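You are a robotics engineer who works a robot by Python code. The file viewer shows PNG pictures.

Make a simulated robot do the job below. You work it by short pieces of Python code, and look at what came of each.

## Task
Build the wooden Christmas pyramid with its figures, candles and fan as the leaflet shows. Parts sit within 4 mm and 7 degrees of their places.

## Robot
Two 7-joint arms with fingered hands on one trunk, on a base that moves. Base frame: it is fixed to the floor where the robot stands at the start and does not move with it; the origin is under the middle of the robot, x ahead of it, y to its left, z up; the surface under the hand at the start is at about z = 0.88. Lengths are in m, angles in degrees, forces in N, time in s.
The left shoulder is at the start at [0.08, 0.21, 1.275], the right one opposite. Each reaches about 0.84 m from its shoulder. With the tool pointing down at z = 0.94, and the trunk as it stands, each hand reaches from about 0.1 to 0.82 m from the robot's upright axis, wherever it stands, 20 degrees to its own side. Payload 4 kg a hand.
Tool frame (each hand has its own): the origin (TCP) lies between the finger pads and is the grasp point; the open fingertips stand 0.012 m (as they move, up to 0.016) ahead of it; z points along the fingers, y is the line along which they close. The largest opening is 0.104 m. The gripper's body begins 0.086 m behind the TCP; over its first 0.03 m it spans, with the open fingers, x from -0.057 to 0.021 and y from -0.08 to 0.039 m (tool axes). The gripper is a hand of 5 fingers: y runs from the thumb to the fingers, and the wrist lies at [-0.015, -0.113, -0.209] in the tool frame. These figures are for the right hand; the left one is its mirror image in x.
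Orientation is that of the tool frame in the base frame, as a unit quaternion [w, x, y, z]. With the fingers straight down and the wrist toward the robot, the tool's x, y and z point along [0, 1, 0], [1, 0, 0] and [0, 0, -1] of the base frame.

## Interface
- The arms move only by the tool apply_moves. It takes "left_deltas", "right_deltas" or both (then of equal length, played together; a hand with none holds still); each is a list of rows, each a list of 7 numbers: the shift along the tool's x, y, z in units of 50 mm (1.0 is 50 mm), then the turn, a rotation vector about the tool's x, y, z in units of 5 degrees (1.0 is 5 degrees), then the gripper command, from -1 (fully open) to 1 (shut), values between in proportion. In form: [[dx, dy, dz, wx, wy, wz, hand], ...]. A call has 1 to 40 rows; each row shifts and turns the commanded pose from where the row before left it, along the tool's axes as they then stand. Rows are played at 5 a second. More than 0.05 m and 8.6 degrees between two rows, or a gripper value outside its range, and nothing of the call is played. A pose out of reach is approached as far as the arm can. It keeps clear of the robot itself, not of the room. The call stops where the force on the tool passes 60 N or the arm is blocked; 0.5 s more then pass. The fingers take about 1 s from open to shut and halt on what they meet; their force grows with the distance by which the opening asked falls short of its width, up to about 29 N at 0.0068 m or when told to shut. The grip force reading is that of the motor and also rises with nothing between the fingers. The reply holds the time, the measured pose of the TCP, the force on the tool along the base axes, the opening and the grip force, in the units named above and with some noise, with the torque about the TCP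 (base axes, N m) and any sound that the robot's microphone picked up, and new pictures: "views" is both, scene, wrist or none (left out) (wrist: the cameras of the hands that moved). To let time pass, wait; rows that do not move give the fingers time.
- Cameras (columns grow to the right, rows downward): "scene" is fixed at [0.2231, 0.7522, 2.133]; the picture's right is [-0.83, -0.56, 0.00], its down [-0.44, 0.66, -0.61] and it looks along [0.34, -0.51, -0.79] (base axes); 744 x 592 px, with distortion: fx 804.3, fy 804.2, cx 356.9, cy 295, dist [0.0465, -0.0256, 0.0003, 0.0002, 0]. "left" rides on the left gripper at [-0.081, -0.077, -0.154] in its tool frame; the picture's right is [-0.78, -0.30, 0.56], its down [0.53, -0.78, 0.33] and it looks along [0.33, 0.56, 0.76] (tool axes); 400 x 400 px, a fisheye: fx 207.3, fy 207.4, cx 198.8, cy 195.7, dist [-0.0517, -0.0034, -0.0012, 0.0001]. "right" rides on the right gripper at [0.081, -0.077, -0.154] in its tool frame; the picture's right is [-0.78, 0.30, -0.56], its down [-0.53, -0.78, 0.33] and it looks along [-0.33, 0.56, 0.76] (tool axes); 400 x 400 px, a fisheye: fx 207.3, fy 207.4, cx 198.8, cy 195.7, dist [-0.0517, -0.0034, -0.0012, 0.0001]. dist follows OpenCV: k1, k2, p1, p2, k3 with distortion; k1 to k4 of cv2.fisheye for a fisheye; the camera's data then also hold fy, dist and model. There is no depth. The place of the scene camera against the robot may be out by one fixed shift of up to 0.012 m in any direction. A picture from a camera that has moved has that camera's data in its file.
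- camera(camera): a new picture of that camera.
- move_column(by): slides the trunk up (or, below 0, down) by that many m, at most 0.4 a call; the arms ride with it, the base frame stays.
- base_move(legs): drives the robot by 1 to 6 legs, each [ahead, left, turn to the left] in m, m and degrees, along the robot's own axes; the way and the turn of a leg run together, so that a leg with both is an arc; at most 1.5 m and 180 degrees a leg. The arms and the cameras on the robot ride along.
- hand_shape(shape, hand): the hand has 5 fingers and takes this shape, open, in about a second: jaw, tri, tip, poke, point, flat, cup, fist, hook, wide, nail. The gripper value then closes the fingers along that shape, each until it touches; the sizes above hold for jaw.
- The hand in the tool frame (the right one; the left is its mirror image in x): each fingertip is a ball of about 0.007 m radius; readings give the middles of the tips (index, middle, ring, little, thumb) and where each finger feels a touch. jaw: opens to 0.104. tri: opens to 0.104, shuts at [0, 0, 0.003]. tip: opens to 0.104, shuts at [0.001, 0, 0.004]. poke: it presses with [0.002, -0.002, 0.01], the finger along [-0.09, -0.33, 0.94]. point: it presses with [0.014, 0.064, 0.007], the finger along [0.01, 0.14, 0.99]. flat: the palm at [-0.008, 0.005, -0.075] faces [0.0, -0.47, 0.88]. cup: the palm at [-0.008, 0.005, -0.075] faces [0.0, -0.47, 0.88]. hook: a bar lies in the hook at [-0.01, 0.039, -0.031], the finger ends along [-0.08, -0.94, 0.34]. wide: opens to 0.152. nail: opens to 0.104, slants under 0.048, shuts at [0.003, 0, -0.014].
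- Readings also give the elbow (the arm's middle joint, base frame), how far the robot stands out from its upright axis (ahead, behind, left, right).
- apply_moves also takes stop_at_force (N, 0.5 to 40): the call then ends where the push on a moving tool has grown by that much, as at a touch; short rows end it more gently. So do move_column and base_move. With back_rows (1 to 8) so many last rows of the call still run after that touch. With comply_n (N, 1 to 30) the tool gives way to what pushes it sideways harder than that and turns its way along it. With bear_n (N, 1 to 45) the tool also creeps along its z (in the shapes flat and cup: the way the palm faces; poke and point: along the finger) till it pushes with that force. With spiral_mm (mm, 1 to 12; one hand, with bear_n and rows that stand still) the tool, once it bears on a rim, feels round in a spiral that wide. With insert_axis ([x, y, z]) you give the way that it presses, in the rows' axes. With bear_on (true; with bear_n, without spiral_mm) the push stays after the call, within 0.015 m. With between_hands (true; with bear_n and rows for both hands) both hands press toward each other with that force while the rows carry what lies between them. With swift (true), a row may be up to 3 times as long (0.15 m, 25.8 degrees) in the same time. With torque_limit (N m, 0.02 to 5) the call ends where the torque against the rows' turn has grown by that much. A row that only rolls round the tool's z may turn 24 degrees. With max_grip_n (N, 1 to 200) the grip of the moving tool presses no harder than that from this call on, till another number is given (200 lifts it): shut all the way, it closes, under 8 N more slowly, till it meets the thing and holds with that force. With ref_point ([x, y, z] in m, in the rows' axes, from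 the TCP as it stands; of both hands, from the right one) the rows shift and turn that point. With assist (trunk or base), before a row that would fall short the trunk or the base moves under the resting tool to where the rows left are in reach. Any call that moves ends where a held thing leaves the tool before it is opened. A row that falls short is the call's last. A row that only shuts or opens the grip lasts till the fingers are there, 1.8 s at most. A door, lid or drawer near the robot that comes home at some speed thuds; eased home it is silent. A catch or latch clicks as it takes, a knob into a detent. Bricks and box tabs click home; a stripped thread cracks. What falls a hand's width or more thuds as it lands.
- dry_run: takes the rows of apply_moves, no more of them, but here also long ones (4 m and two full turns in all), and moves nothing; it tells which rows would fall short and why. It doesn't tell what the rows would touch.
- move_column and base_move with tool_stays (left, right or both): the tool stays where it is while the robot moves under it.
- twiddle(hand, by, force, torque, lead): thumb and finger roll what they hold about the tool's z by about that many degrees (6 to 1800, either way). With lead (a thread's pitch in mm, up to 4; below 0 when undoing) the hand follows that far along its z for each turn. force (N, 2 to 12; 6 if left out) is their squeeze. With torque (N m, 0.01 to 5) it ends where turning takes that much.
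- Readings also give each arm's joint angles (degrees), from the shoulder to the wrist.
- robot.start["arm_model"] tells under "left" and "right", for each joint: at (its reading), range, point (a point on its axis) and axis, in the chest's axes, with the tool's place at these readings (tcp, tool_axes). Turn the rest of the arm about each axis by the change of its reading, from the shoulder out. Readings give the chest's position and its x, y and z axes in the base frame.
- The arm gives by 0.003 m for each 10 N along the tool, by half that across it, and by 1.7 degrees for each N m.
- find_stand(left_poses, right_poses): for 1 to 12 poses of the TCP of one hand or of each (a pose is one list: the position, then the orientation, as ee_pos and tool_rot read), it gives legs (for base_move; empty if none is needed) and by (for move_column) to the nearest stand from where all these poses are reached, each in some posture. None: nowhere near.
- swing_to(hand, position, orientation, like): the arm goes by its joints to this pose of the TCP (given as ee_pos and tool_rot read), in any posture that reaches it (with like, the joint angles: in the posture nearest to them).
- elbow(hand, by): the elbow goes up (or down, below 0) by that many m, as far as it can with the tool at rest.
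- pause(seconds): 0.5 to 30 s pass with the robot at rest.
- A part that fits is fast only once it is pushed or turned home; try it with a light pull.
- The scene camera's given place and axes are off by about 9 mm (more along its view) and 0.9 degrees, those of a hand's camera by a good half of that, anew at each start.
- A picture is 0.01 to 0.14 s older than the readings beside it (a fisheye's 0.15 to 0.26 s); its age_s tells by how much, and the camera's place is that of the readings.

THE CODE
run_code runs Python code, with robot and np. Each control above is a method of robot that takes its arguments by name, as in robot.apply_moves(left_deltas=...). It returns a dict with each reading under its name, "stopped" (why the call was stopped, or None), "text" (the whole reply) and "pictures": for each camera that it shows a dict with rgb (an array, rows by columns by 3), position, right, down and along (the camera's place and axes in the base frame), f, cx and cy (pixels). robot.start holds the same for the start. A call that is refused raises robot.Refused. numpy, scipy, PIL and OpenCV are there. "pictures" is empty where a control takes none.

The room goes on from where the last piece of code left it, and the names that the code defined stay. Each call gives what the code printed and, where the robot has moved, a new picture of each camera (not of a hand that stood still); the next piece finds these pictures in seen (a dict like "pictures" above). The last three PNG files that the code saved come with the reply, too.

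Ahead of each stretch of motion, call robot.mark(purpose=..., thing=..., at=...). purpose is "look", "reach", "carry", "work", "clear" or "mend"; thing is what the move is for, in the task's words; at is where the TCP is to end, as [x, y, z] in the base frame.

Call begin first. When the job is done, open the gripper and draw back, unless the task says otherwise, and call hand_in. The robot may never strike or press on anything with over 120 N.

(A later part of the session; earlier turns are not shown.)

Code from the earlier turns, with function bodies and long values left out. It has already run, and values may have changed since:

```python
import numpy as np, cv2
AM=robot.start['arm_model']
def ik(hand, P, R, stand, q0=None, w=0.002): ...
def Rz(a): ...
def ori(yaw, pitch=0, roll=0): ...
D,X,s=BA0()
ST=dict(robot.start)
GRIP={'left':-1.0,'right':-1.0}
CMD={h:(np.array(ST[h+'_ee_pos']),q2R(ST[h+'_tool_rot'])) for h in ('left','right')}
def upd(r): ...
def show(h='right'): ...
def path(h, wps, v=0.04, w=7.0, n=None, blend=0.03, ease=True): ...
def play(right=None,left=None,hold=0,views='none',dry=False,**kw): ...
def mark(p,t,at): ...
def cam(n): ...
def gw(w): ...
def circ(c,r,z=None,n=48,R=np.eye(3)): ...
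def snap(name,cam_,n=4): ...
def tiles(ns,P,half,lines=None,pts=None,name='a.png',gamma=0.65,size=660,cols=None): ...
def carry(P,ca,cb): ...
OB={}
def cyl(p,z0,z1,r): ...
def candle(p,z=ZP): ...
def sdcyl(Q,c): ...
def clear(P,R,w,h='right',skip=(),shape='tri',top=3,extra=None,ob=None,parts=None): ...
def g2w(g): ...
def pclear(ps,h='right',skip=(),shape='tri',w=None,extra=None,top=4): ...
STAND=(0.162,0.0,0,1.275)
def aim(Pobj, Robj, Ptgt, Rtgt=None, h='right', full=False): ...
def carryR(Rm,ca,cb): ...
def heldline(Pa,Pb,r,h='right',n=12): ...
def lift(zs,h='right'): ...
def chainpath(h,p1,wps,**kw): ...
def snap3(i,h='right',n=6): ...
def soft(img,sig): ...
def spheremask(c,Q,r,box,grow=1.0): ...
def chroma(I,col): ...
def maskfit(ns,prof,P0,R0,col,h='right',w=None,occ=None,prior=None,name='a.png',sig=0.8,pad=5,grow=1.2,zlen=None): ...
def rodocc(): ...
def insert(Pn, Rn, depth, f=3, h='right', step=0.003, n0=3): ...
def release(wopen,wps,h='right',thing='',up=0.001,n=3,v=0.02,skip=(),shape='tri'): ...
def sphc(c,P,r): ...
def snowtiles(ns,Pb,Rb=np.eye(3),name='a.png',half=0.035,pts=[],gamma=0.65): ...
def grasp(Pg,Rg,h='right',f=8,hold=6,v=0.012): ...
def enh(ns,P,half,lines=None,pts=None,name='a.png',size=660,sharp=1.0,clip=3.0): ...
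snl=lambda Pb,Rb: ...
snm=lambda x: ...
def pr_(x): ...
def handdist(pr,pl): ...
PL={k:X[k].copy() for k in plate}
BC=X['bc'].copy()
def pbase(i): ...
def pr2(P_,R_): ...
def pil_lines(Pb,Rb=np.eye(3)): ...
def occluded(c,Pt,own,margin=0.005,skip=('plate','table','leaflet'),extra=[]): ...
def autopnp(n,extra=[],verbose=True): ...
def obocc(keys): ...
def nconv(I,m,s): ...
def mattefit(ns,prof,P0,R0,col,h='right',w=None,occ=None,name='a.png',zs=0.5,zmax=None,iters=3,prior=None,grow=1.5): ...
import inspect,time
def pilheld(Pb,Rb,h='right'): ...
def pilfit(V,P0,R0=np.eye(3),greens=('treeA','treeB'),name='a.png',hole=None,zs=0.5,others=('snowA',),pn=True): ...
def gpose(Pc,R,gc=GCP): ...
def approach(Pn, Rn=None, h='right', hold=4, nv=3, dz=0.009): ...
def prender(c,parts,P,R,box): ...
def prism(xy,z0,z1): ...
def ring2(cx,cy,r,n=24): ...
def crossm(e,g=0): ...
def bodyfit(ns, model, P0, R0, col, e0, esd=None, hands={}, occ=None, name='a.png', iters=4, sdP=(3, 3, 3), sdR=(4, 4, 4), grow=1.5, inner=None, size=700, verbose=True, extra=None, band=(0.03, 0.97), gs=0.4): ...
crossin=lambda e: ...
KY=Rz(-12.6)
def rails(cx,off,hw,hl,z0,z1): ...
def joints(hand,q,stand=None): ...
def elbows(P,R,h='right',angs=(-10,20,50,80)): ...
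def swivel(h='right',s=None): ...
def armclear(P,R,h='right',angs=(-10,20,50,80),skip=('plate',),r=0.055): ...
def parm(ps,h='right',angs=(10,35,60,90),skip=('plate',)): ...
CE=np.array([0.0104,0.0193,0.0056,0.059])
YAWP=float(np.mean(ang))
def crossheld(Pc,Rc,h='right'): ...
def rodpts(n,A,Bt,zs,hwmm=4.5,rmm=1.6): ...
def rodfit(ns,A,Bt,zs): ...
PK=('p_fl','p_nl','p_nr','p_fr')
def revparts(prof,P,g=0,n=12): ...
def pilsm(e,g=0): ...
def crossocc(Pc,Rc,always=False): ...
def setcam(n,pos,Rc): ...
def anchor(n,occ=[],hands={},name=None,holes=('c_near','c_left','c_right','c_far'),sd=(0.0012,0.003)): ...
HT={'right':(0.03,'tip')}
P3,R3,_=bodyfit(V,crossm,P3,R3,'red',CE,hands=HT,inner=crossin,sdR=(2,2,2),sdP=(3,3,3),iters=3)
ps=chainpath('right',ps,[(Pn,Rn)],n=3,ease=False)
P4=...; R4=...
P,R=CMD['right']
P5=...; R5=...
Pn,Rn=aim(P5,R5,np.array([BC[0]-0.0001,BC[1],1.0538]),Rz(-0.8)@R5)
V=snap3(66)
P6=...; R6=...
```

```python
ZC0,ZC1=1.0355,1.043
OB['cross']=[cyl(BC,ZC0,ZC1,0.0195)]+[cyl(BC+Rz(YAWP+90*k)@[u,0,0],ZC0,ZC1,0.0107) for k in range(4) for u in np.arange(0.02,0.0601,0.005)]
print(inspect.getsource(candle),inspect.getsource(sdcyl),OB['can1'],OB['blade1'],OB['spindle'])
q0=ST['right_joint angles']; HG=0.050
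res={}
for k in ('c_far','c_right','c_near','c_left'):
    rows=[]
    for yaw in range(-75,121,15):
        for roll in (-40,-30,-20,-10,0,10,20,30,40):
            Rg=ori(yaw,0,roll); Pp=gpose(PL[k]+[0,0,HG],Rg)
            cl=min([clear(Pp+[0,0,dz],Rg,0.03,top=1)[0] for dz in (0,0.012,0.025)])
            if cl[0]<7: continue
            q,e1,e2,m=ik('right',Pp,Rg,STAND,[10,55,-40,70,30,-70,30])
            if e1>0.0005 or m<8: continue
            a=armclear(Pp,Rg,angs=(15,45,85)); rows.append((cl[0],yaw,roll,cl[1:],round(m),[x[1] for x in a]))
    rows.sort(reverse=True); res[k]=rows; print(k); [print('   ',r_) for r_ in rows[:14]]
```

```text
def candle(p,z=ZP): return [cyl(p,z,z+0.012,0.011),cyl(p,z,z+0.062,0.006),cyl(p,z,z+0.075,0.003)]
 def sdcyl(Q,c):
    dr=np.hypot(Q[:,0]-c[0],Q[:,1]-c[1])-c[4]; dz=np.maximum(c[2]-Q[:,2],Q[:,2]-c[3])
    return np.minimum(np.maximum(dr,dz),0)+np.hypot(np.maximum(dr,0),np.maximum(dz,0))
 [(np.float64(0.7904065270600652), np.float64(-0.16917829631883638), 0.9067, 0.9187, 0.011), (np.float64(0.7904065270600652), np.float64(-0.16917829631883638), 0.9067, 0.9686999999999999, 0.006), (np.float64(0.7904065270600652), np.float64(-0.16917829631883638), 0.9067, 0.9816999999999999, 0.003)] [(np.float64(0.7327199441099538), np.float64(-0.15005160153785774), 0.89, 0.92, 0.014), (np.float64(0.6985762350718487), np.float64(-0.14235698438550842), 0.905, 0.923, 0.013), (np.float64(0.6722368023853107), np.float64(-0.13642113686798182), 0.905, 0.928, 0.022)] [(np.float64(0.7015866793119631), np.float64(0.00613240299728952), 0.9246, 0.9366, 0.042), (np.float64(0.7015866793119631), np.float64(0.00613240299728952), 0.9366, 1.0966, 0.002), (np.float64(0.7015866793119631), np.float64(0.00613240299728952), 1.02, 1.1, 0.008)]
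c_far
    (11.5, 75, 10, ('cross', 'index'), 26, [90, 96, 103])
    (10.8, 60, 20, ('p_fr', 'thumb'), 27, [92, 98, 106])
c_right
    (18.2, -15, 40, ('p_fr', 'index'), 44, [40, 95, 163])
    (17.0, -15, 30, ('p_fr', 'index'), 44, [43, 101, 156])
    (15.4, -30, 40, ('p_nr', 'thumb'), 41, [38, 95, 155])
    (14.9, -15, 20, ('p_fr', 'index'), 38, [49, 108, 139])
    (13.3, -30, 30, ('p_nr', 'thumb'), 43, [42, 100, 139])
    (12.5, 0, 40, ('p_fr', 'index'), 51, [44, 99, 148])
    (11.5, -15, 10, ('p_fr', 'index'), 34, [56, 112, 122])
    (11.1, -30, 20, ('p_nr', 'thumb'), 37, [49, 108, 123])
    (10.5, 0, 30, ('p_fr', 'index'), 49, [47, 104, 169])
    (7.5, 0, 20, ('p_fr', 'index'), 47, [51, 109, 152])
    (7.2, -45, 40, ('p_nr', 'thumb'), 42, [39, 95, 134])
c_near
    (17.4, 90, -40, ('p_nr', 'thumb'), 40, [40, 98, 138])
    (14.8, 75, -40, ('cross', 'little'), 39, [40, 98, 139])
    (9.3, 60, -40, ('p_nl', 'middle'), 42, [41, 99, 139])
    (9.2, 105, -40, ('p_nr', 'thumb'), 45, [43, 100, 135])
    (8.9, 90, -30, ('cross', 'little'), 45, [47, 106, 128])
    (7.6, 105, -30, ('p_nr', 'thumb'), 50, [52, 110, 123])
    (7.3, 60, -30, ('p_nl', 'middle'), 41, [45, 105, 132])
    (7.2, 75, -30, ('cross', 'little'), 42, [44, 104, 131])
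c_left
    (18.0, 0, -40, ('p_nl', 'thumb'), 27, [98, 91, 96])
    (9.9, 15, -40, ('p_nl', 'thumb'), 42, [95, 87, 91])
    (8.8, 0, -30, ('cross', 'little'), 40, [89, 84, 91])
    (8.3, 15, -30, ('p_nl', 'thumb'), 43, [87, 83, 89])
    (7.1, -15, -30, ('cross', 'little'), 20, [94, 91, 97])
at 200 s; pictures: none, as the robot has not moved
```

```python
def bestik(h,P,R,seeds):
    out=[]
    for q0 in seeds:
        q,e1,e2,m=ik(h,P,R,STAND,q0)
        if e1<0.0005 and e2<0.2: out.append((m,q))
    return max(out,key=lambda t:t[0]) if out else (None,None)
seeds=[[10,55,-40,70,30,-70,30],[10,70,-80,90,50,-90,100],[0,50,-30,90,80,-50,-60]]
for k,yaws in (('c_near',(62,77,92,-88,-103,-118)),('c_left',(-28,-13,2,152,167)),('c_far',(62,70,77,85,92)),('c_right',(-20,-13,-5))):
    print(k)
    for yaw in yaws:
        row=[]
        for roll in (-70,-60,-50,-40,10,15,20,30,40,50,60,70):
            Rg=ori(yaw,0,roll); Pp=gpose(PL[k]+[0,0,HG],Rg)
            cl=min([clear(Pp+[0,0,dz],Rg,0.03,top=1)[0] for dz in (0,0.012,0.025)])
            if cl[0]<7: continue
            m,q=bestik('right',Pp,Rg,seeds)
            if m is None or m<5: continue
            row.append((roll,cl[0],cl[1],round(m),q.round().astype(int).tolist()))
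        for r_ in row: print('   ',yaw,r_)
print(ST['left_joint angles'],AM['left']['range'])
```

```text
c_near
    62 (-70, 15.3, 'p_nl', 49, [-23, 1, -31, 98, -59, -50, -15])
    62 (-60, 13.9, 'p_nl', 45, [-27, 4, -24, 102, -43, -54, -23])
    62 (-50, 12.2, 'p_nl', 42, [-31, 7, -15, 105, -28, -60, -30])
    62 (-40, 10.2, 'p_nl', 42, [-34, 11, -7, 105, -15, -67, -35])
    77 (-70, 19.5, 'p_nl', 42, [-23, -7, -19, 105, -34, -29, -44])
    77 (-60, 18.5, 'p_nl', 39, [-19, -3, -20, 108, -17, -40, -54])
    77 (-50, 17.6, 'p_nl', 38, [-11, 3, -26, 109, -5, -53, -56])
    77 (-40, 15.2, 'cross', 39, [7, 12, -44, 108, 6, -64, -51])
    92 (-70, 18.3, 'p_nr', 40, [-45, -9, 14, 107, 23, -25, -99])
    92 (-60, 18.0, 'p_nr', 38, [-33, -4, 5, 109, 22, -42, -93])
    92 (-50, 17.4, 'p_nr', 38, [21, 4, -48, 109, 22, -55, -84])
    92 (-40, 16.4, 'p_nr', 41, [31, 20, -65, 106, 29, -62, -66])
    -88 (30, 8.9, 'p_nr', 21, [-86, 50, 64, 74, -89, -89, 121])
    -88 (40, 10.8, 'p_nr', 21, [-84, 37, 46, 77, -78, -94, 131])
    -88 (50, 12.8, 'p_nr', 20, [-80, 29, 33, 77, -75, -95, 143])
    -88 (60, 14.3, 'p_nr', 22, [76, -44, -100, 75, 71, 70, -24])
    -88 (70, 15.5, 'p_nr', 25, [74, -41, -97, 72, 63, 69, -9])
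    -103 (10, 9.6, 'p_nr', 19, [-71, 74, 85, 53, -110, -96, 124])
    -103 (15, 11.9, 'p_nr', 21, [-74, 71, 83, 56, -109, -94, 127])
    -103 (20, 13.1, 'p_nr', 22, [-77, 69, 81, 58, -108, -93, 130])
    -103 (30, 15.4, 'p_nr', 23, [-82, 62, 75, 61, -104, -92, 137])
    -103 (40, 16.8, 'p_nr', 22, [-84, 53, 66, 63, -99, -93, 145])
    -103 (50, 17.5, 'p_nr', 18, [-85, 45, 56, 62, -95, -95, 154])
    -103 (60, 18.4, 'p_nr', 17, [-90, 48, 68, 59, 70, 88, -13])
    -103 (70, 19.4, 'p_nr', 19, [-88, 41, 58, 55, 72, 92, -3])
    -118 (10, 7.7, 'cross', 12, [-63, 77, 89, 42, -111, -103, 140])
    -118 (15, 10.9, 'p_nl', 13, [-66, 75, 87, 44, -111, -102, 143])
    -118 (20, 12.1, 'p_nl', 14, [-69, 73, 84, 46, -111, -101, 146])
    -118 (30, 14.4, 'p_nl', 15, [-73, 68, 79, 47, -110, -100, 153])
    -118 (40, 16.3, 'p_nl', 11, [-76, 63, 73, 47, -108, -100, 161])
    -118 (50, 17.5, 'p_nl', 23, [-79, 70, 97, 44, 43, 92, -4])
    -118 (60, 18.1, 'p_nl', 21, [-79, 66, 95, 40, 39, 94, 6])
    -118 (70, 18.4, 'p_nl', 17, [-77, 62, 93, 32, 35, 98, 16])
c_left
    2 (-50, 18.1, 'p_nl', 10, [-53, 68, 23, 12, -81, -86, 37])
    2 (-40, 17.0, 'p_nl', 30, [-59, 62, 40, 32, -86, -79, 30])
c_far
    62 (10, 7.6, 'cross', 40, [10, 65, -56, 42, 80, -69, -40])
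    62 (15, 10.7, 'p_fr', 33, [7, 66, -52, 35, 82, -72, -43])
    62 (20, 11.8, 'p_fr', 24, [4, 68, -47, 26, 83, -76, -47])
    70 (10, 12.9, 'cross', 32, [6, 68, -53, 34, 83, -73, -51])
    70 (15, 14.9, 'p_fr', 22, [2, 70, -48, 24, 83, -77, -55])
    70 (20, 16.2, 'p_fr', 7, [-4, 74, -32, 9, 73, -81, -61])
    77 (10, 10.2, 'p_fl', 23, [2, 70, -50, 25, 84, -77, -62])
    77 (15, 12.5, 'p_fl', 9, [-4, 74, -36, 11, 75, -82, -67])
c_right
    -20 (10, 12.9, 'cross', 37, [-60, 32, 51, 97, -32, -78, 24])
    -20 (15, 15.2, 'p_nr', 36, [-53, 26, 43, 99, -23, -79, 29])
    -20 (20, 16.5, 'p_nr', 38, [-45, 21, 34, 101, -15, -77, 33])
    -20 (30, 18.9, 'p_fr', 43, [21, 16, -40, 104, 4, -70, 53])
    -20 (40, 19.5, 'p_fr', 43, [25, 10, -37, 104, 12, -60, 48])
    -20 (50, 15.2, 'blade1', 44, [22, 4, -28, 103, 24, -51, 39])
    -13 (10, 10.2, 'p_fr', 36, [-57, 31, 49, 98, -26, -79, 16])
    -13 (15, 12.7, 'p_fr', 37, [35, 47, -79, 100, 19, -78, 72])
    -13 (20, 13.9, 'p_fr', 40, [35, 35, -69, 101, 14, -75, 62])
    -13 (30, 16.3, 'p_fr', 45, [34, 22, -54, 102, 15, -68, 49])
    -13 (40, 17.7, 'p_fr', 45, [33, 13, -43, 102, 23, -61, 39])
    -13 (50, 15.2, 'blade1', 47, [30, 8, -33, 100, 34, -55, 30])
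    -5 (15, 7.9, 'p_fr', 42, [38, 48, -79, 99, 25, -73, 62])
    -5 (20, 10.2, 'p_fr', 45, [40, 40, -73, 100, 24, -70, 56])
    -5 (30, 12.5, 'p_fr', 47, [41, 27, -61, 100, 27, -66, 42])
    -5 (40, 14.8, 'p_fr', 49, [40, 19, -50, 98, 35, -61, 31])
    -5 (50, 16.2, 'blade1', 52, [37, 14, -40, 95, 46, -58, 21])
[-28.0, -13.8, 49.3, 118.7, 54.7, -60.0, -46.1] [[-107.0, 107.0], [-66.0, 124.0], [-147.0, 147.0], [2.0, 147.0], [-164.0, 164.0], [-115.0, 115.0], [-172.0, 172.0]]
at 200 s; pictures: none, as the robot has not moved
```

```python
cbase=lambda i:np.r_[(X['can1']+(X['can4']-X['can1'])*(i-1)/3)[:2],0.9065]
print([cbase(i) for i in (1,2,3,4)],X['can1'],X['can4'])
PLAN=[(4,'c_right',-20,22),(3,'c_far',68,13),(2,'c_near',80,-50),(1,'c_left',8,-42)]
gone=[]
for i,k,yp,roll in PLAN:
    gone.append('can%d'%i); out=[]
    for yaw in range(-30,106,10):
        Rg=ori(yaw,0,roll); Pg=gpose(cbase(i)+[0,0,HG],Rg)
        cl=min([clear(Pg+[0,0,dz],Rg,0.032,skip=gone,top=1)[0] for dz in (0,0.02,0.04)])
        q,e1,e2,m=ik('right',Pg,Rg,STAND,[10,55,-40,70,30,-70,30])
        if e1<0.0005 and cl[0]>5: out.append((yaw,cl[0],cl[1],round(m),min(x[1] for x in armclear(Pg,Rg,angs=(15,45),skip=gone+['plate']))))
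    Rp=ori(yp,0,roll); Pp=gpose(PL[k]+[0,0,HG],Rp)
    print(i,k,clear(Pp,Rp,0.03,skip=gone,top=3),ik('right',Pp,Rp,STAND,[10,55,-40,70,30,-70,30])[0].round()); print('   ',out)
```

```text
[array([ 0.7903, -0.1682,  0.9065]), array([ 0.779 , -0.2189,  0.9065]), array([ 0.7677, -0.2695,  0.9065]), array([ 0.7564, -0.3201,  0.9065])] [ 0.7903 -0.1682  0.98  ] [ 0.7564 -0.3201  0.9791]
4 c_right [(17.0, 'p_nr', 'thumb'), (17.9, 'p_fr', 'index'), (29.7, 'snowA', 'thumb')] [-42.  20.  30. 102. -12. -76.  35.]
    [(-30, 35.1, 'can3', 47, 69), (-20, 38.7, 'can3', 49, 75), (-10, 34.9, 'can3', 50, 83), (0, 30.6, 'can3', 50, 95), (10, 26.3, 'can3', 49, 109), (20, 22.2, 'can3', 45, 126), (30, 18.5, 'can3', 39, 138), (40, 14.2, 'can3', 28, 150), (50, 9.5, 'can3', 11, 172)]
3 c_far [(13.3, 'p_fr', 'thumb'), (16.6, 'p_fl', 'index'), (19.6, 'cross', 'thumb')] [  5.  68. -51.  31.  83. -74. -50.]
    [(-30, 35.2, 'can2', 44, 75), (-20, 38.4, 'blade3', 48, 77), (-10, 34.7, 'can2', 51, 81), (0, 30.4, 'can2', 52, 88), (10, 26.1, 'can2', 52, 97), (20, 22.0, 'can2', 51, 108), (30, 17.4, 'can2', 48, 122), (40, 12.1, 'can2', 43, 137), (50, 7.7, 'can2', 37, 145)]
2 c_near [(18.4, 'p_nl', 'middle'), (21.6, 'p_nr', 'thumb'), (29.2, 'cross', 'little')] [ -3.   3. -32. 109.   1. -53. -62.]
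    [(-30, 7.1, 'cross', 24, -7), (80, 5.1, 'can1', 55, 56), (90, 8.6, 'can1', 54, 64), (100, 12.9, 'can1', 46, 76)]
1 c_left [(14.1, 'p_nl', 'thumb'), (23.5, 'p_fl', 'middle'), (25.8, 'treeB', 'thumb')] [-61.  58.  37.  38. -83. -76.  23.]
    [(-30, 10.1, 'spindle', 20, -22), (40, 23.9, 'hub', 59, 61), (50, 23.8, 'hub', 58, 58), (60, 23.9, 'hub', 61, 59), (70, 24.3, 'hub', 63, 62), (80, 25.2, 'hub', 63, 67), (90, 26.6, 'hub', 60, 76), (100, 28.5, 'hub', 53, 88)]
at 200 s; pictures: none, as the robot has not moved
```

```python
P,R=CMD['right']; g=gw(0.05); p1=[(P,R,g)]*2
psA=chainpath('right',p1,[(P+[0,0,0.02],R),(P+KY@[0,-0.05,0.05],R),(P+KY@[0.0,-0.11,0.055],R)],v=0.022,blend=0.015,ease=False)
g0=GRIP['right']; GRIP['right']=g; c=pclear(psA,shape='tip',top=4); print(len(psA),c,parm(psA)); GRIP['right']=g0
print(clear(psA[-1][0],psA[-1][1],0.104,top=3))
Rg=ori(-20,0,22); Pg=gpose(cbase(4)+[0,0,HG],Rg)
old=CMD['right']; CMD['right']=psA[-1][:2]; GRIP['right']=-1
wB=[(np.array([0.725,-0.25,1.06]),Rg,gw(0.04)),(Pg+[0,0,0.07],Rg,gw(0.032)),(Pg+[0,0,0.045],Rg)]
psB=path('right',wB,v=0.04,blend=0.03)
print(len(psB),pclear(psB,top=4),parm(psB)); CMD['right']=old; GRIP['right']=g0
print(play(right=psA+psB,dry=True))
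```

```text
9 [(0.3, 'cross', 'index', 0), (7.9, 'spindle', 'middlec', 0), (12.3, 'p_fr', 'ring', 0), (21.6, 'p_fl', 'index', 0)] (71, 'table', 10, 0)
[(69.2, 'cross', 'index'), (71.4, 'p_fr', 'index'), (72.1, 'p_nr', 'thumb')]
9 [(19.5, 'can4', 'middle', 8), (45.7, 'can3', 'thumb', 8), (70.8, 'cross', 'thumb', 0), (73.7, 'p_fr', 'index', 0)] (77, 'table', 10, 1)
every row is in reach
right fingertips at the last pose, as now bent (base frame): [[0.775, -0.326, 0.999], [0.743, -0.349, 1.054], [0.735, -0.364, 1.054], [0.73, -0.377, 1.055], [0.734, -0.312, 1.001]]
at 200 s; pictures: scene
```

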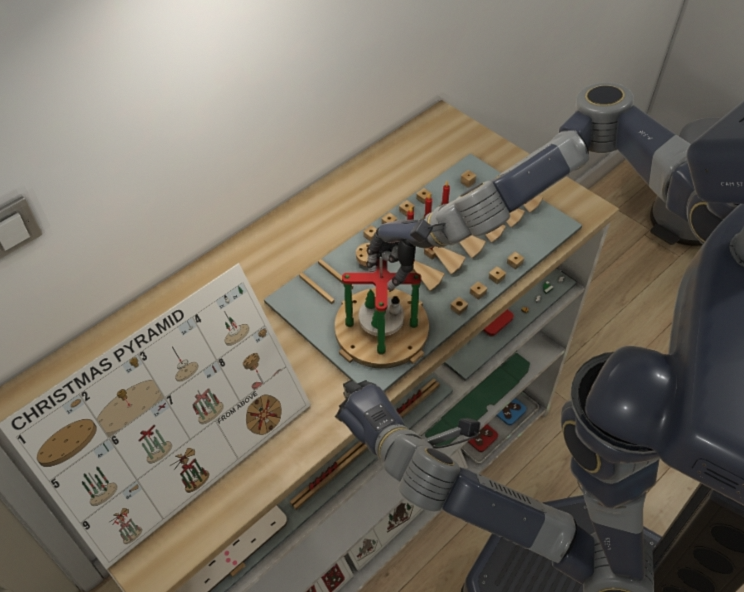

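```python
P,R=CMD['right']; g=gw(0.054); p1=[(P,R,g)]*3
psA=chainpath('right',p1,[(P+[0,0,0.02],R),(P+KY@[0,-0.05,0.05],R),(P+KY@[0.0,-0.11,0.055],R)],v=0.022,blend=0.015,ease=False)
mark('clear','red cross',psA[-1][0]); play(right=psA)
mark('reach','candle',Pg)
r=upd(robot.hand_shape(shape='tri',hand='right')); GRIP['right']=-1
psB=path('right',wB,v=0.04,blend=0.03); play(right=psB,hold=3); show('right'); print(ST['right_fingertips'],swivel())
V=snap3(67)
def can_lines(Pb,Rb=np.eye(3)): return [circ(Pb+Rb[:,2]*z,r_,R=Rb) for r_,z in ((0.011,0.001),(0.0062,0.06),(0.001,0.077),(0.003,-0.011))]
tiles(['R67','S67'],cbase(4)+[0,0,0.04],0.05,lines=can_lines(cbase(4))+can_lines(cbase(3)),name='a.png',size=650)
tiles(['L67','S67'],BC+[0,0,0.1],0.12,name='b.png',size=750)
```

```text
t 207.1 right P [ 0.7548 -0.3207  1.0045] err mm [-2.1  1.  -0.2] rot err [ 0.28  0.02 -0.4 ] F [0.3, -0.6, 0.6] T [0.0, -0.03, -0.01] w 0.0309 gf 0.1 stopped None
[[0.0088, 0.0226, 0.0047], [-0.0088, 0.0221, 0.0027], [-0.0252, -0.007, -0.0555], [-0.0361, -0.008, -0.0616], [-0.0001, -0.0244, 0.0026]] 86
fine right [ 0.7544 -0.3213  1.0041] vs cmd mm [-2.4  0.4 -0.6] deg [ 0.18  0.05 -0.42]
at 207 s; pictures: scene, right, a.png, b.png
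```

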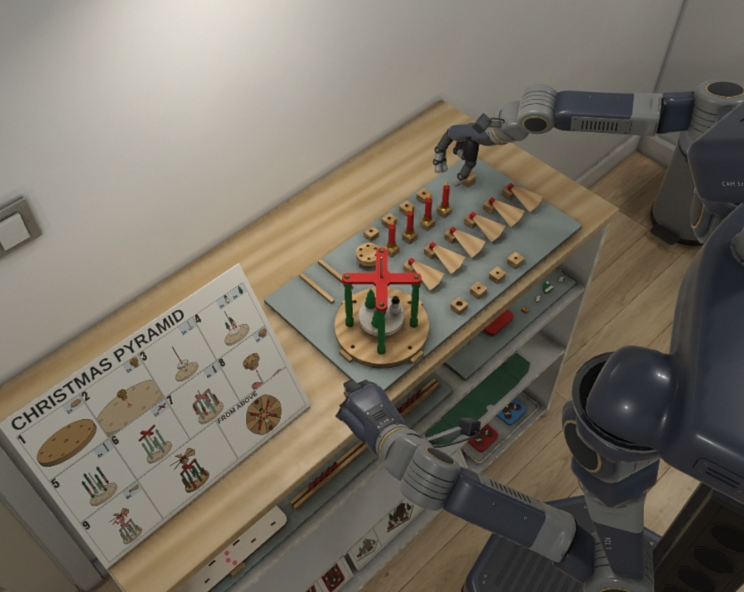

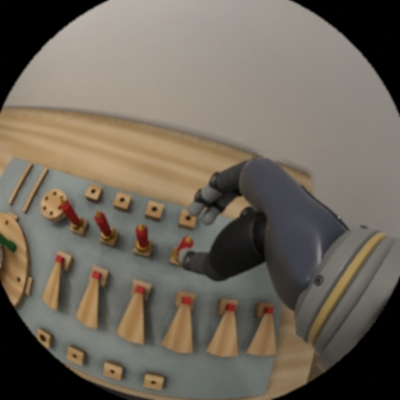

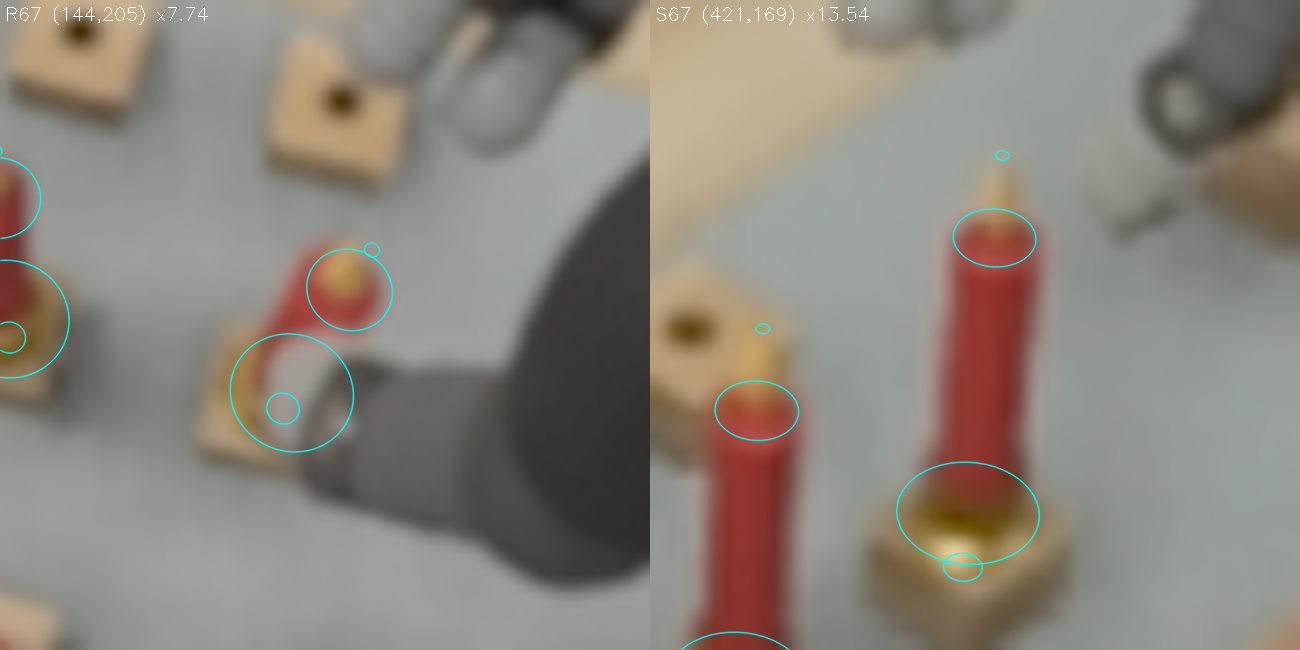

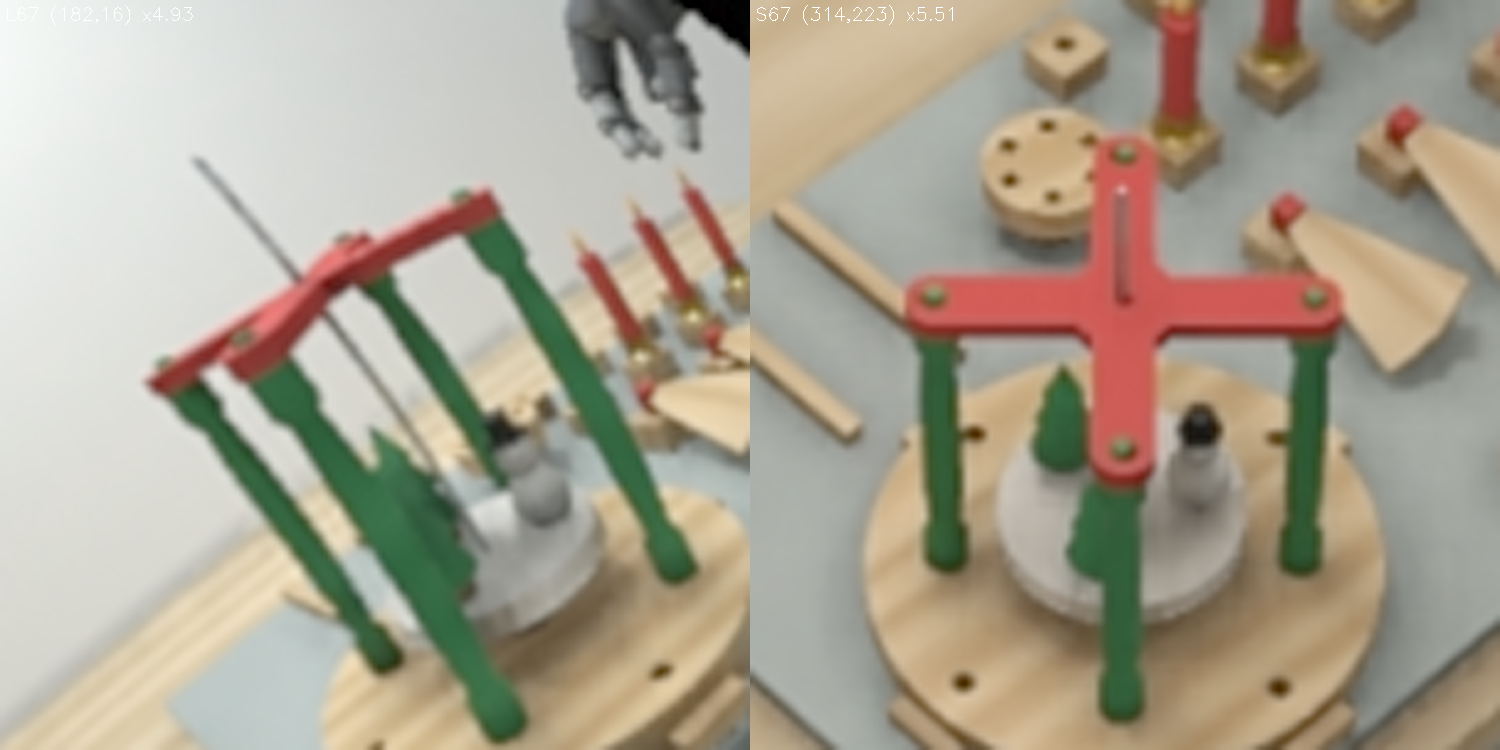

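```python
CANP=[(0.0060,0.008),(0.0060,0.060)]
def canm(e,g=0): return revparts([(0.0060,z) for z in (0.008,0.025,0.042,0.060)],np.zeros(3),g,n=16)
def canocc(Pb,Rb=np.eye(3)): return (np.array([Pb+Rb[:,2]*z for z in (0.002,0.005,0.066,0.070)]),np.array([0.008,0.008,0.002,0.002]),True)
def canfit(V,P0,R0=np.eye(3),w=0.011,name='a.png',sdP=(3,3,0.2),sdR=(5,5,0.01),hole=None,occ=[],iters=3,grow=1.2):
    oc=[canocc(P0,R0),(*obocc(PK+('treeA','treeB','snowA'))[:2],False),crossocc(np.r_[BC[:2],ZC1],Rz(YAWP),True)]+list(occ)
    others=[k for k in OB if k.startswith('can') or k.startswith('c_')]; others=[k for k in others if np.hypot(OB[k][0][0]-P0[0],OB[k][0][1]-P0[1])>0.02]
    if others: oc.append(obocc(others))
    P,R,_=bodyfit(V,canm,P0,R0,'red',[0],hands={'right':w},occ=oc,name=name,sdP=sdP,sdR=sdR,iters=iters,grow=grow,size=500)
    if hole is not None: print('base-hole',((P-hole)*1000).round(2),'tip-hole',((P-R[:,2]*0.010-hole)*1000).round(2))
    return P,R
Pc,Rc=canfit(['R67'],cbase(4),w=0.031,sdR=(0.3,0.3,0.01))
Pc2,_=canfit(['R67'],cbase(3),w=0.031,sdR=(0.3,0.3,0.01),name=None)
Pc3,_=canfit(['R67','S67','L67'],cbase(4),w=0.031,sdR=(1,1,0.01),sdP=(3,3,2),name='b.png')
```

```text
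fit P [ 0.757  -0.3182  0.9065] shift [0.66 1.88 0.  ] tilt [-0.03 -0.08] yaw -0.0 e [0.] g [0.48] sd [0.51 0.31 0.2  0.29 0.3  0.01] cost 2.1
fit P [ 0.768  -0.2671  0.9065] shift [0.3  2.34 0.  ] tilt [-0.01  0.07] yaw 0.0 e [0.] g [0.56] sd [0.4  0.26 0.2  0.27 0.3  0.01] cost 3.6
fit P [ 0.7549 -0.3175  0.9082] shift [-1.52  2.62  1.68] tilt [ 0.26 -0.19] yaw 0.0 e [0.] g [ 0.78  0.43 -0.06] sd [0.49 0.67 0.89 0.69 0.57 0.01] cost 22.6
at 207 s; pictures: a.png, b.png
```

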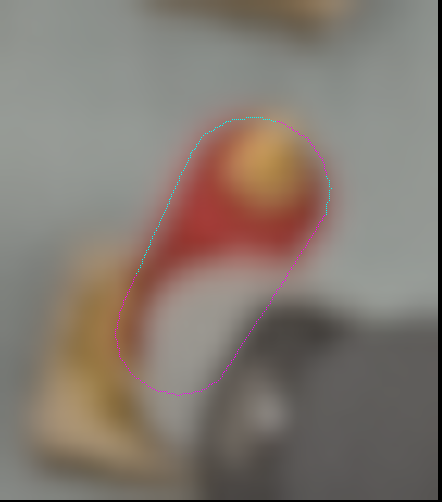

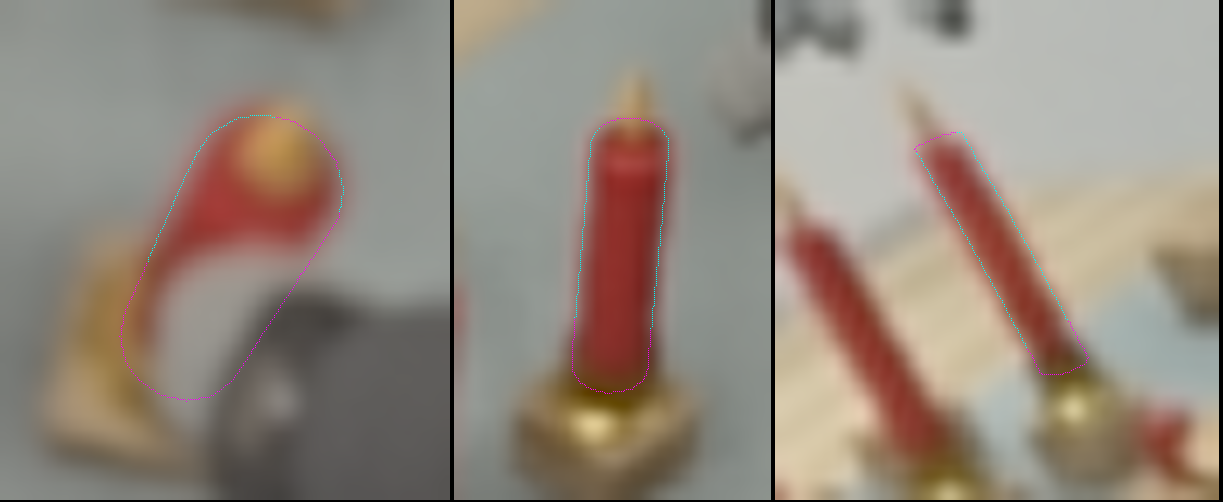

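```python
HG=0.049
Pg=gpose(Pc+[-0.0005,0,HG],Rg); mark('reach','candle',Pg)
r=grasp(Pg,Rg,f=10,v=0.014)
V=snap3(68); ZOFF=CMD['right'][0][2]-0.9065
Pq,Rq=canfit(['R68','S68'],Pc,sdP=(1.5,1.5,0.2))
P,R=CMD['right']; print('in tool',((Pq+Rq[:,2]*HG-P)@R*1000).round(1),ZOFF)
def canheld(Pb,Rb,h='right'): return heldline(Pb-Rb[:,2]*0.008,Pb+Rb[:,2]*0.074,[0.004,0.011,0.008,0.0065,0.0065,0.0065,0.0065,0.0065,0.003],h=h,n=17)
ex=canheld(Pq,Rq); OB.pop('can4')
Rn=ori(-20,0,22); Pn=PL['c_right']+[0,0,0.024]-Rn@((Pq-P)@R)
p1=lift([0.003,0.009,0.018,0.03])
wps=[(P+[-0.02,0.012,0.055],R),(np.array([0.70,-0.22,1.012]),Rn),(Pn+KY@[0,-0.045,0.016],Rn),(Pn+[0,0,0.006],Rn),(Pn,Rn)]
ps=chainpath('right',p1,wps,v=0.033,blend=0.025)
print(len(ps),pclear(ps,extra=ex,w=0.012,top=8),parm(ps))
print(play(right=ps,dry=True))
```

```text
t 211.0 right P [ 0.7586 -0.3193  0.9581] err mm [ 1.6  0.5 -0.6] rot err [-0.17 -0.11  0.23] F [-0.1, -0.7, 0.7] T [-0.02, -0.02, -0.01] w 0.0037 gf 9.0 stopped None
[[0.0085, 0.0073, 0.0034], [-0.0094, 0.0113, 0.0032], [-0.0246, -0.0061, -0.0654], [-0.0365, -0.0044, -0.0696], [-0.0007, -0.0114, 0.0029]] [[0.005, 0.0044, 0.002], [-0.006, 0.0071, 0.005], None, None, [-0.0005, -0.0057, 0.0026]]
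fine right [ 0.7583 -0.3198  0.9582] vs cmd mm [ 1.2 -0.  -0.5] deg [-0.16 -0.09  0.1 ]
fit P [ 0.7555 -0.3189  0.9065] shift [-1.56 -0.62  0.02] tilt [ 3.07 -1.22] yaw 0.03 e [0.] g [0.71 0.42] sd [0.65 0.94 0.2  1.05 0.85 0.03] cost 14.0
in tool [-1.1 -0.1  2.5] 0.051727285786929644
15 [(6.3, 'blade1', 'held', 12), (6.5, 'table', 'held', 0), (11.5, 'plate', 'held', 14), (17.8, 'p_fr', 'index', 14), (18.8, 'blade2', 'held', 9), (20.1, 'p_nr', 'thumb', 14), (20.7, 'spindle', 'held', 14), (24.0, 'cross', 'index', 14)] (46, 'table', 10, 11)
every row is in reach
right fingertips at the last pose, as now bent (base frame): [[0.697, -0.06, 0.982], [0.695, -0.077, 0.975], [0.665, -0.11, 1.033], [0.662, -0.122, 1.033], [0.677, -0.062, 0.979]]
at 211 s; pictures: scene, right, a.png
```

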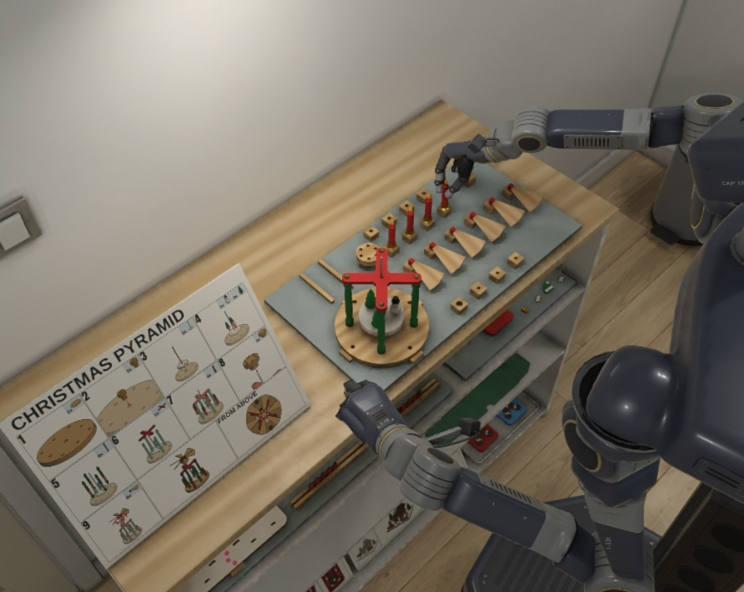

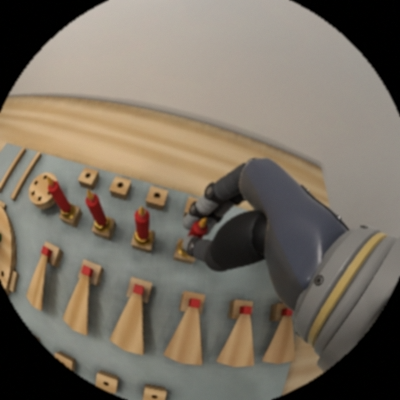

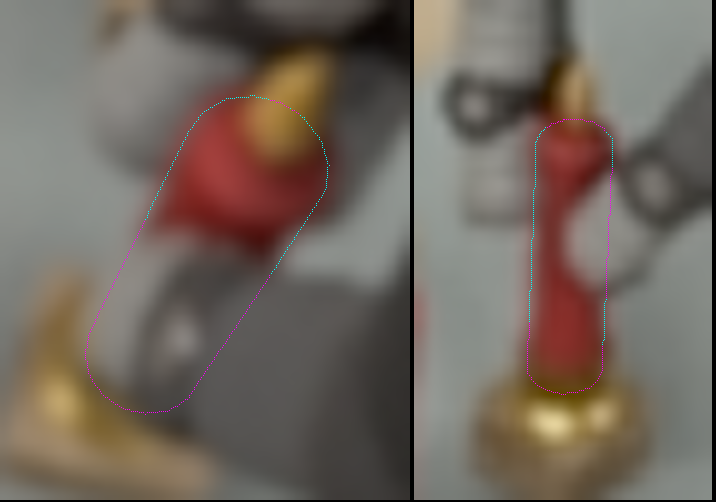

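```python
Pn=PL['c_right']+[0,0,0.024]-Rn@((Pq-P)@R)
wps=[(P+[-0.018,0.012,0.058],R),(np.array([0.70,-0.22,1.018]),Rn),(Pn+KY@[0,-0.04,0.026],Rn),(Pn+[0,0,0.008],Rn),(Pn,Rn)]
ps=chainpath('right',p1,wps,v=0.033,blend=0.025)
print(len(ps),pclear(ps,extra=ex,w=0.012,top=8),parm(ps))
mark('carry','candle',Pn-[0,0,0.024]); play(right=ps,hold=4); show('right')
V=snap3(69)
P0,R0=carry(Pq,cam('R68'),cam('R69')),carryR(Rq,cam('R68'),cam('R69'))
tiles(V,PL['c_right']+[0,0,0.04],0.055,lines=can_lines(P0,R0)+[circ(PL['c_right'],0.003)],name='b.png',size=620)
```

```text
16 [(6.5, 'table', 'held', 0), (11.5, 'plate', 'held', 15), (16.2, 'blade1', 'held', 13), (17.8, 'p_fr', 'index', 15), (20.1, 'p_nr', 'thumb', 15), (20.7, 'spindle', 'held', 15), (23.1, 'cross', 'index', 14), (24.9, 'can3', 'held', 6)] (47, 'table', 10, 15)
t 215.5 right P [ 0.6885 -0.0659  0.9821] err mm [0.7 0.9 0.2] rot err [ 0.3   0.11 -0.05] F [0.1, -0.1, 0.2] T [0.0, 0.02, 0.01] w 0.0046 gf 10.1 stopped None
fine right [ 0.6881 -0.066   0.9819] vs cmd mm [0.4 0.8 0. ] deg [ 0.28  0.09 -0.03]
at 216 s; pictures: scene, right, b.png
```

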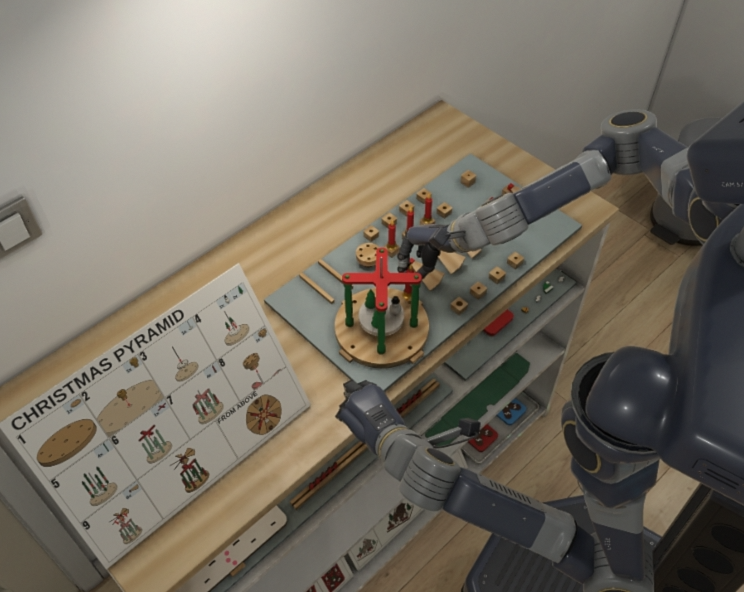

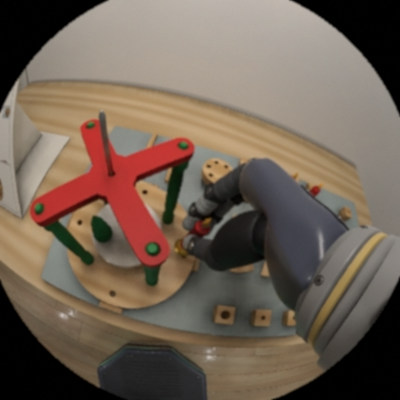

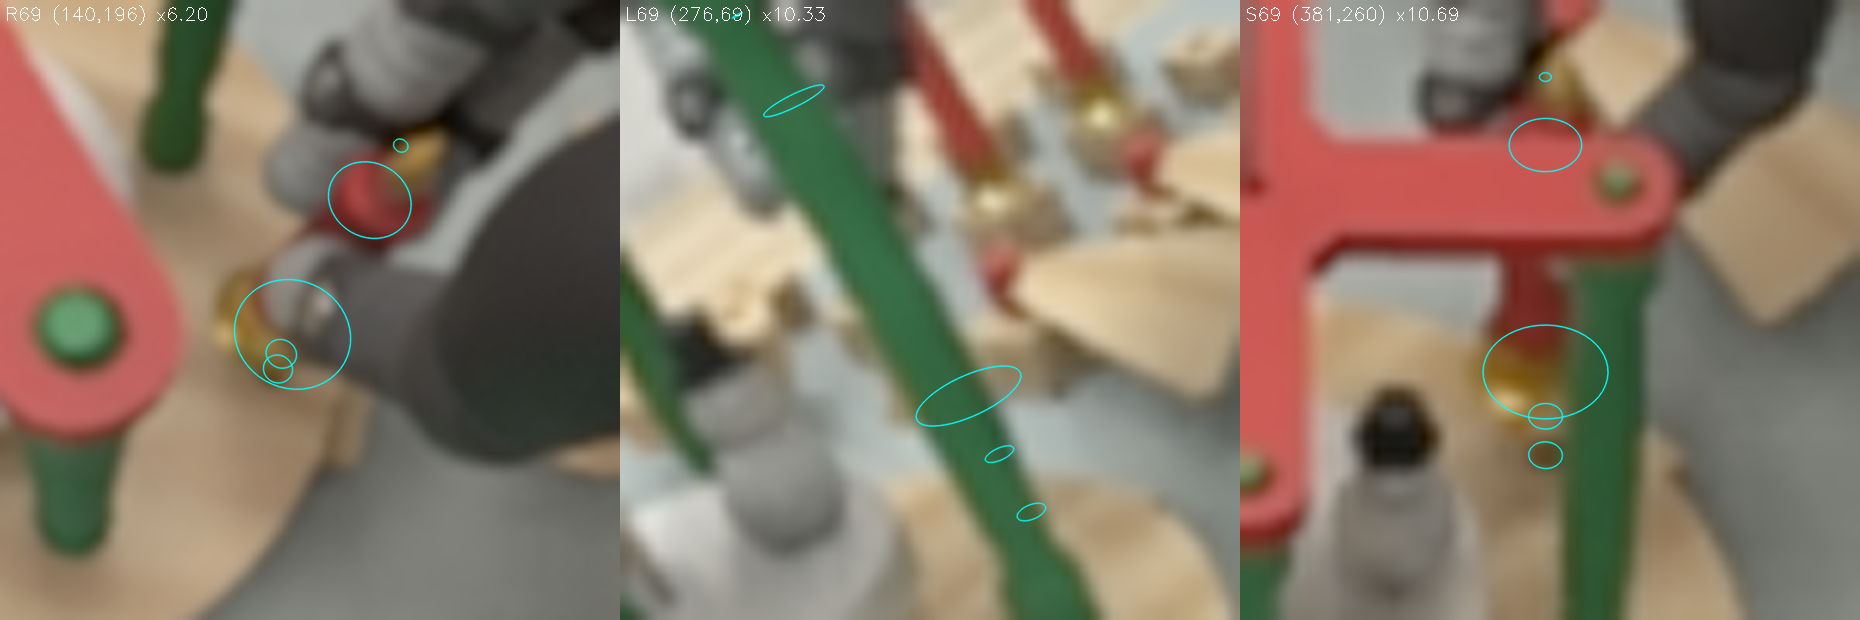

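```python
snap('S69','scene',12)
autopnp('S69'); 
for n in ['R69']: anchor(n,[crossocc(np.r_[BC[:2],ZC1],Rz(YAWP))],{'right':0.011},name='c.png')
tiles(['R69','S69'],PL['c_right']+[0,0,0.045],0.038,name='a.png',size=800,gamma=0.55)
tiles(['R68','R60','L67','S67'],cbase(2)+[0,0,0.03],0.045,lines=[],name='b.png',size=470)
```

```text
S69 dv [ 0.   0.1 -0.  -0.1  0.  -0. ] {'c_left': 0.06, 'c_near': 0.05}
R69 anchor: scene shift at pillar tops [ 0.24  0.78 -0.27] dv [ 0.5  0.2 -0.3  0.1  2.5  0.6] ['c_near', 'c_left']
at 216 s; pictures: c.png, a.png, b.png
```

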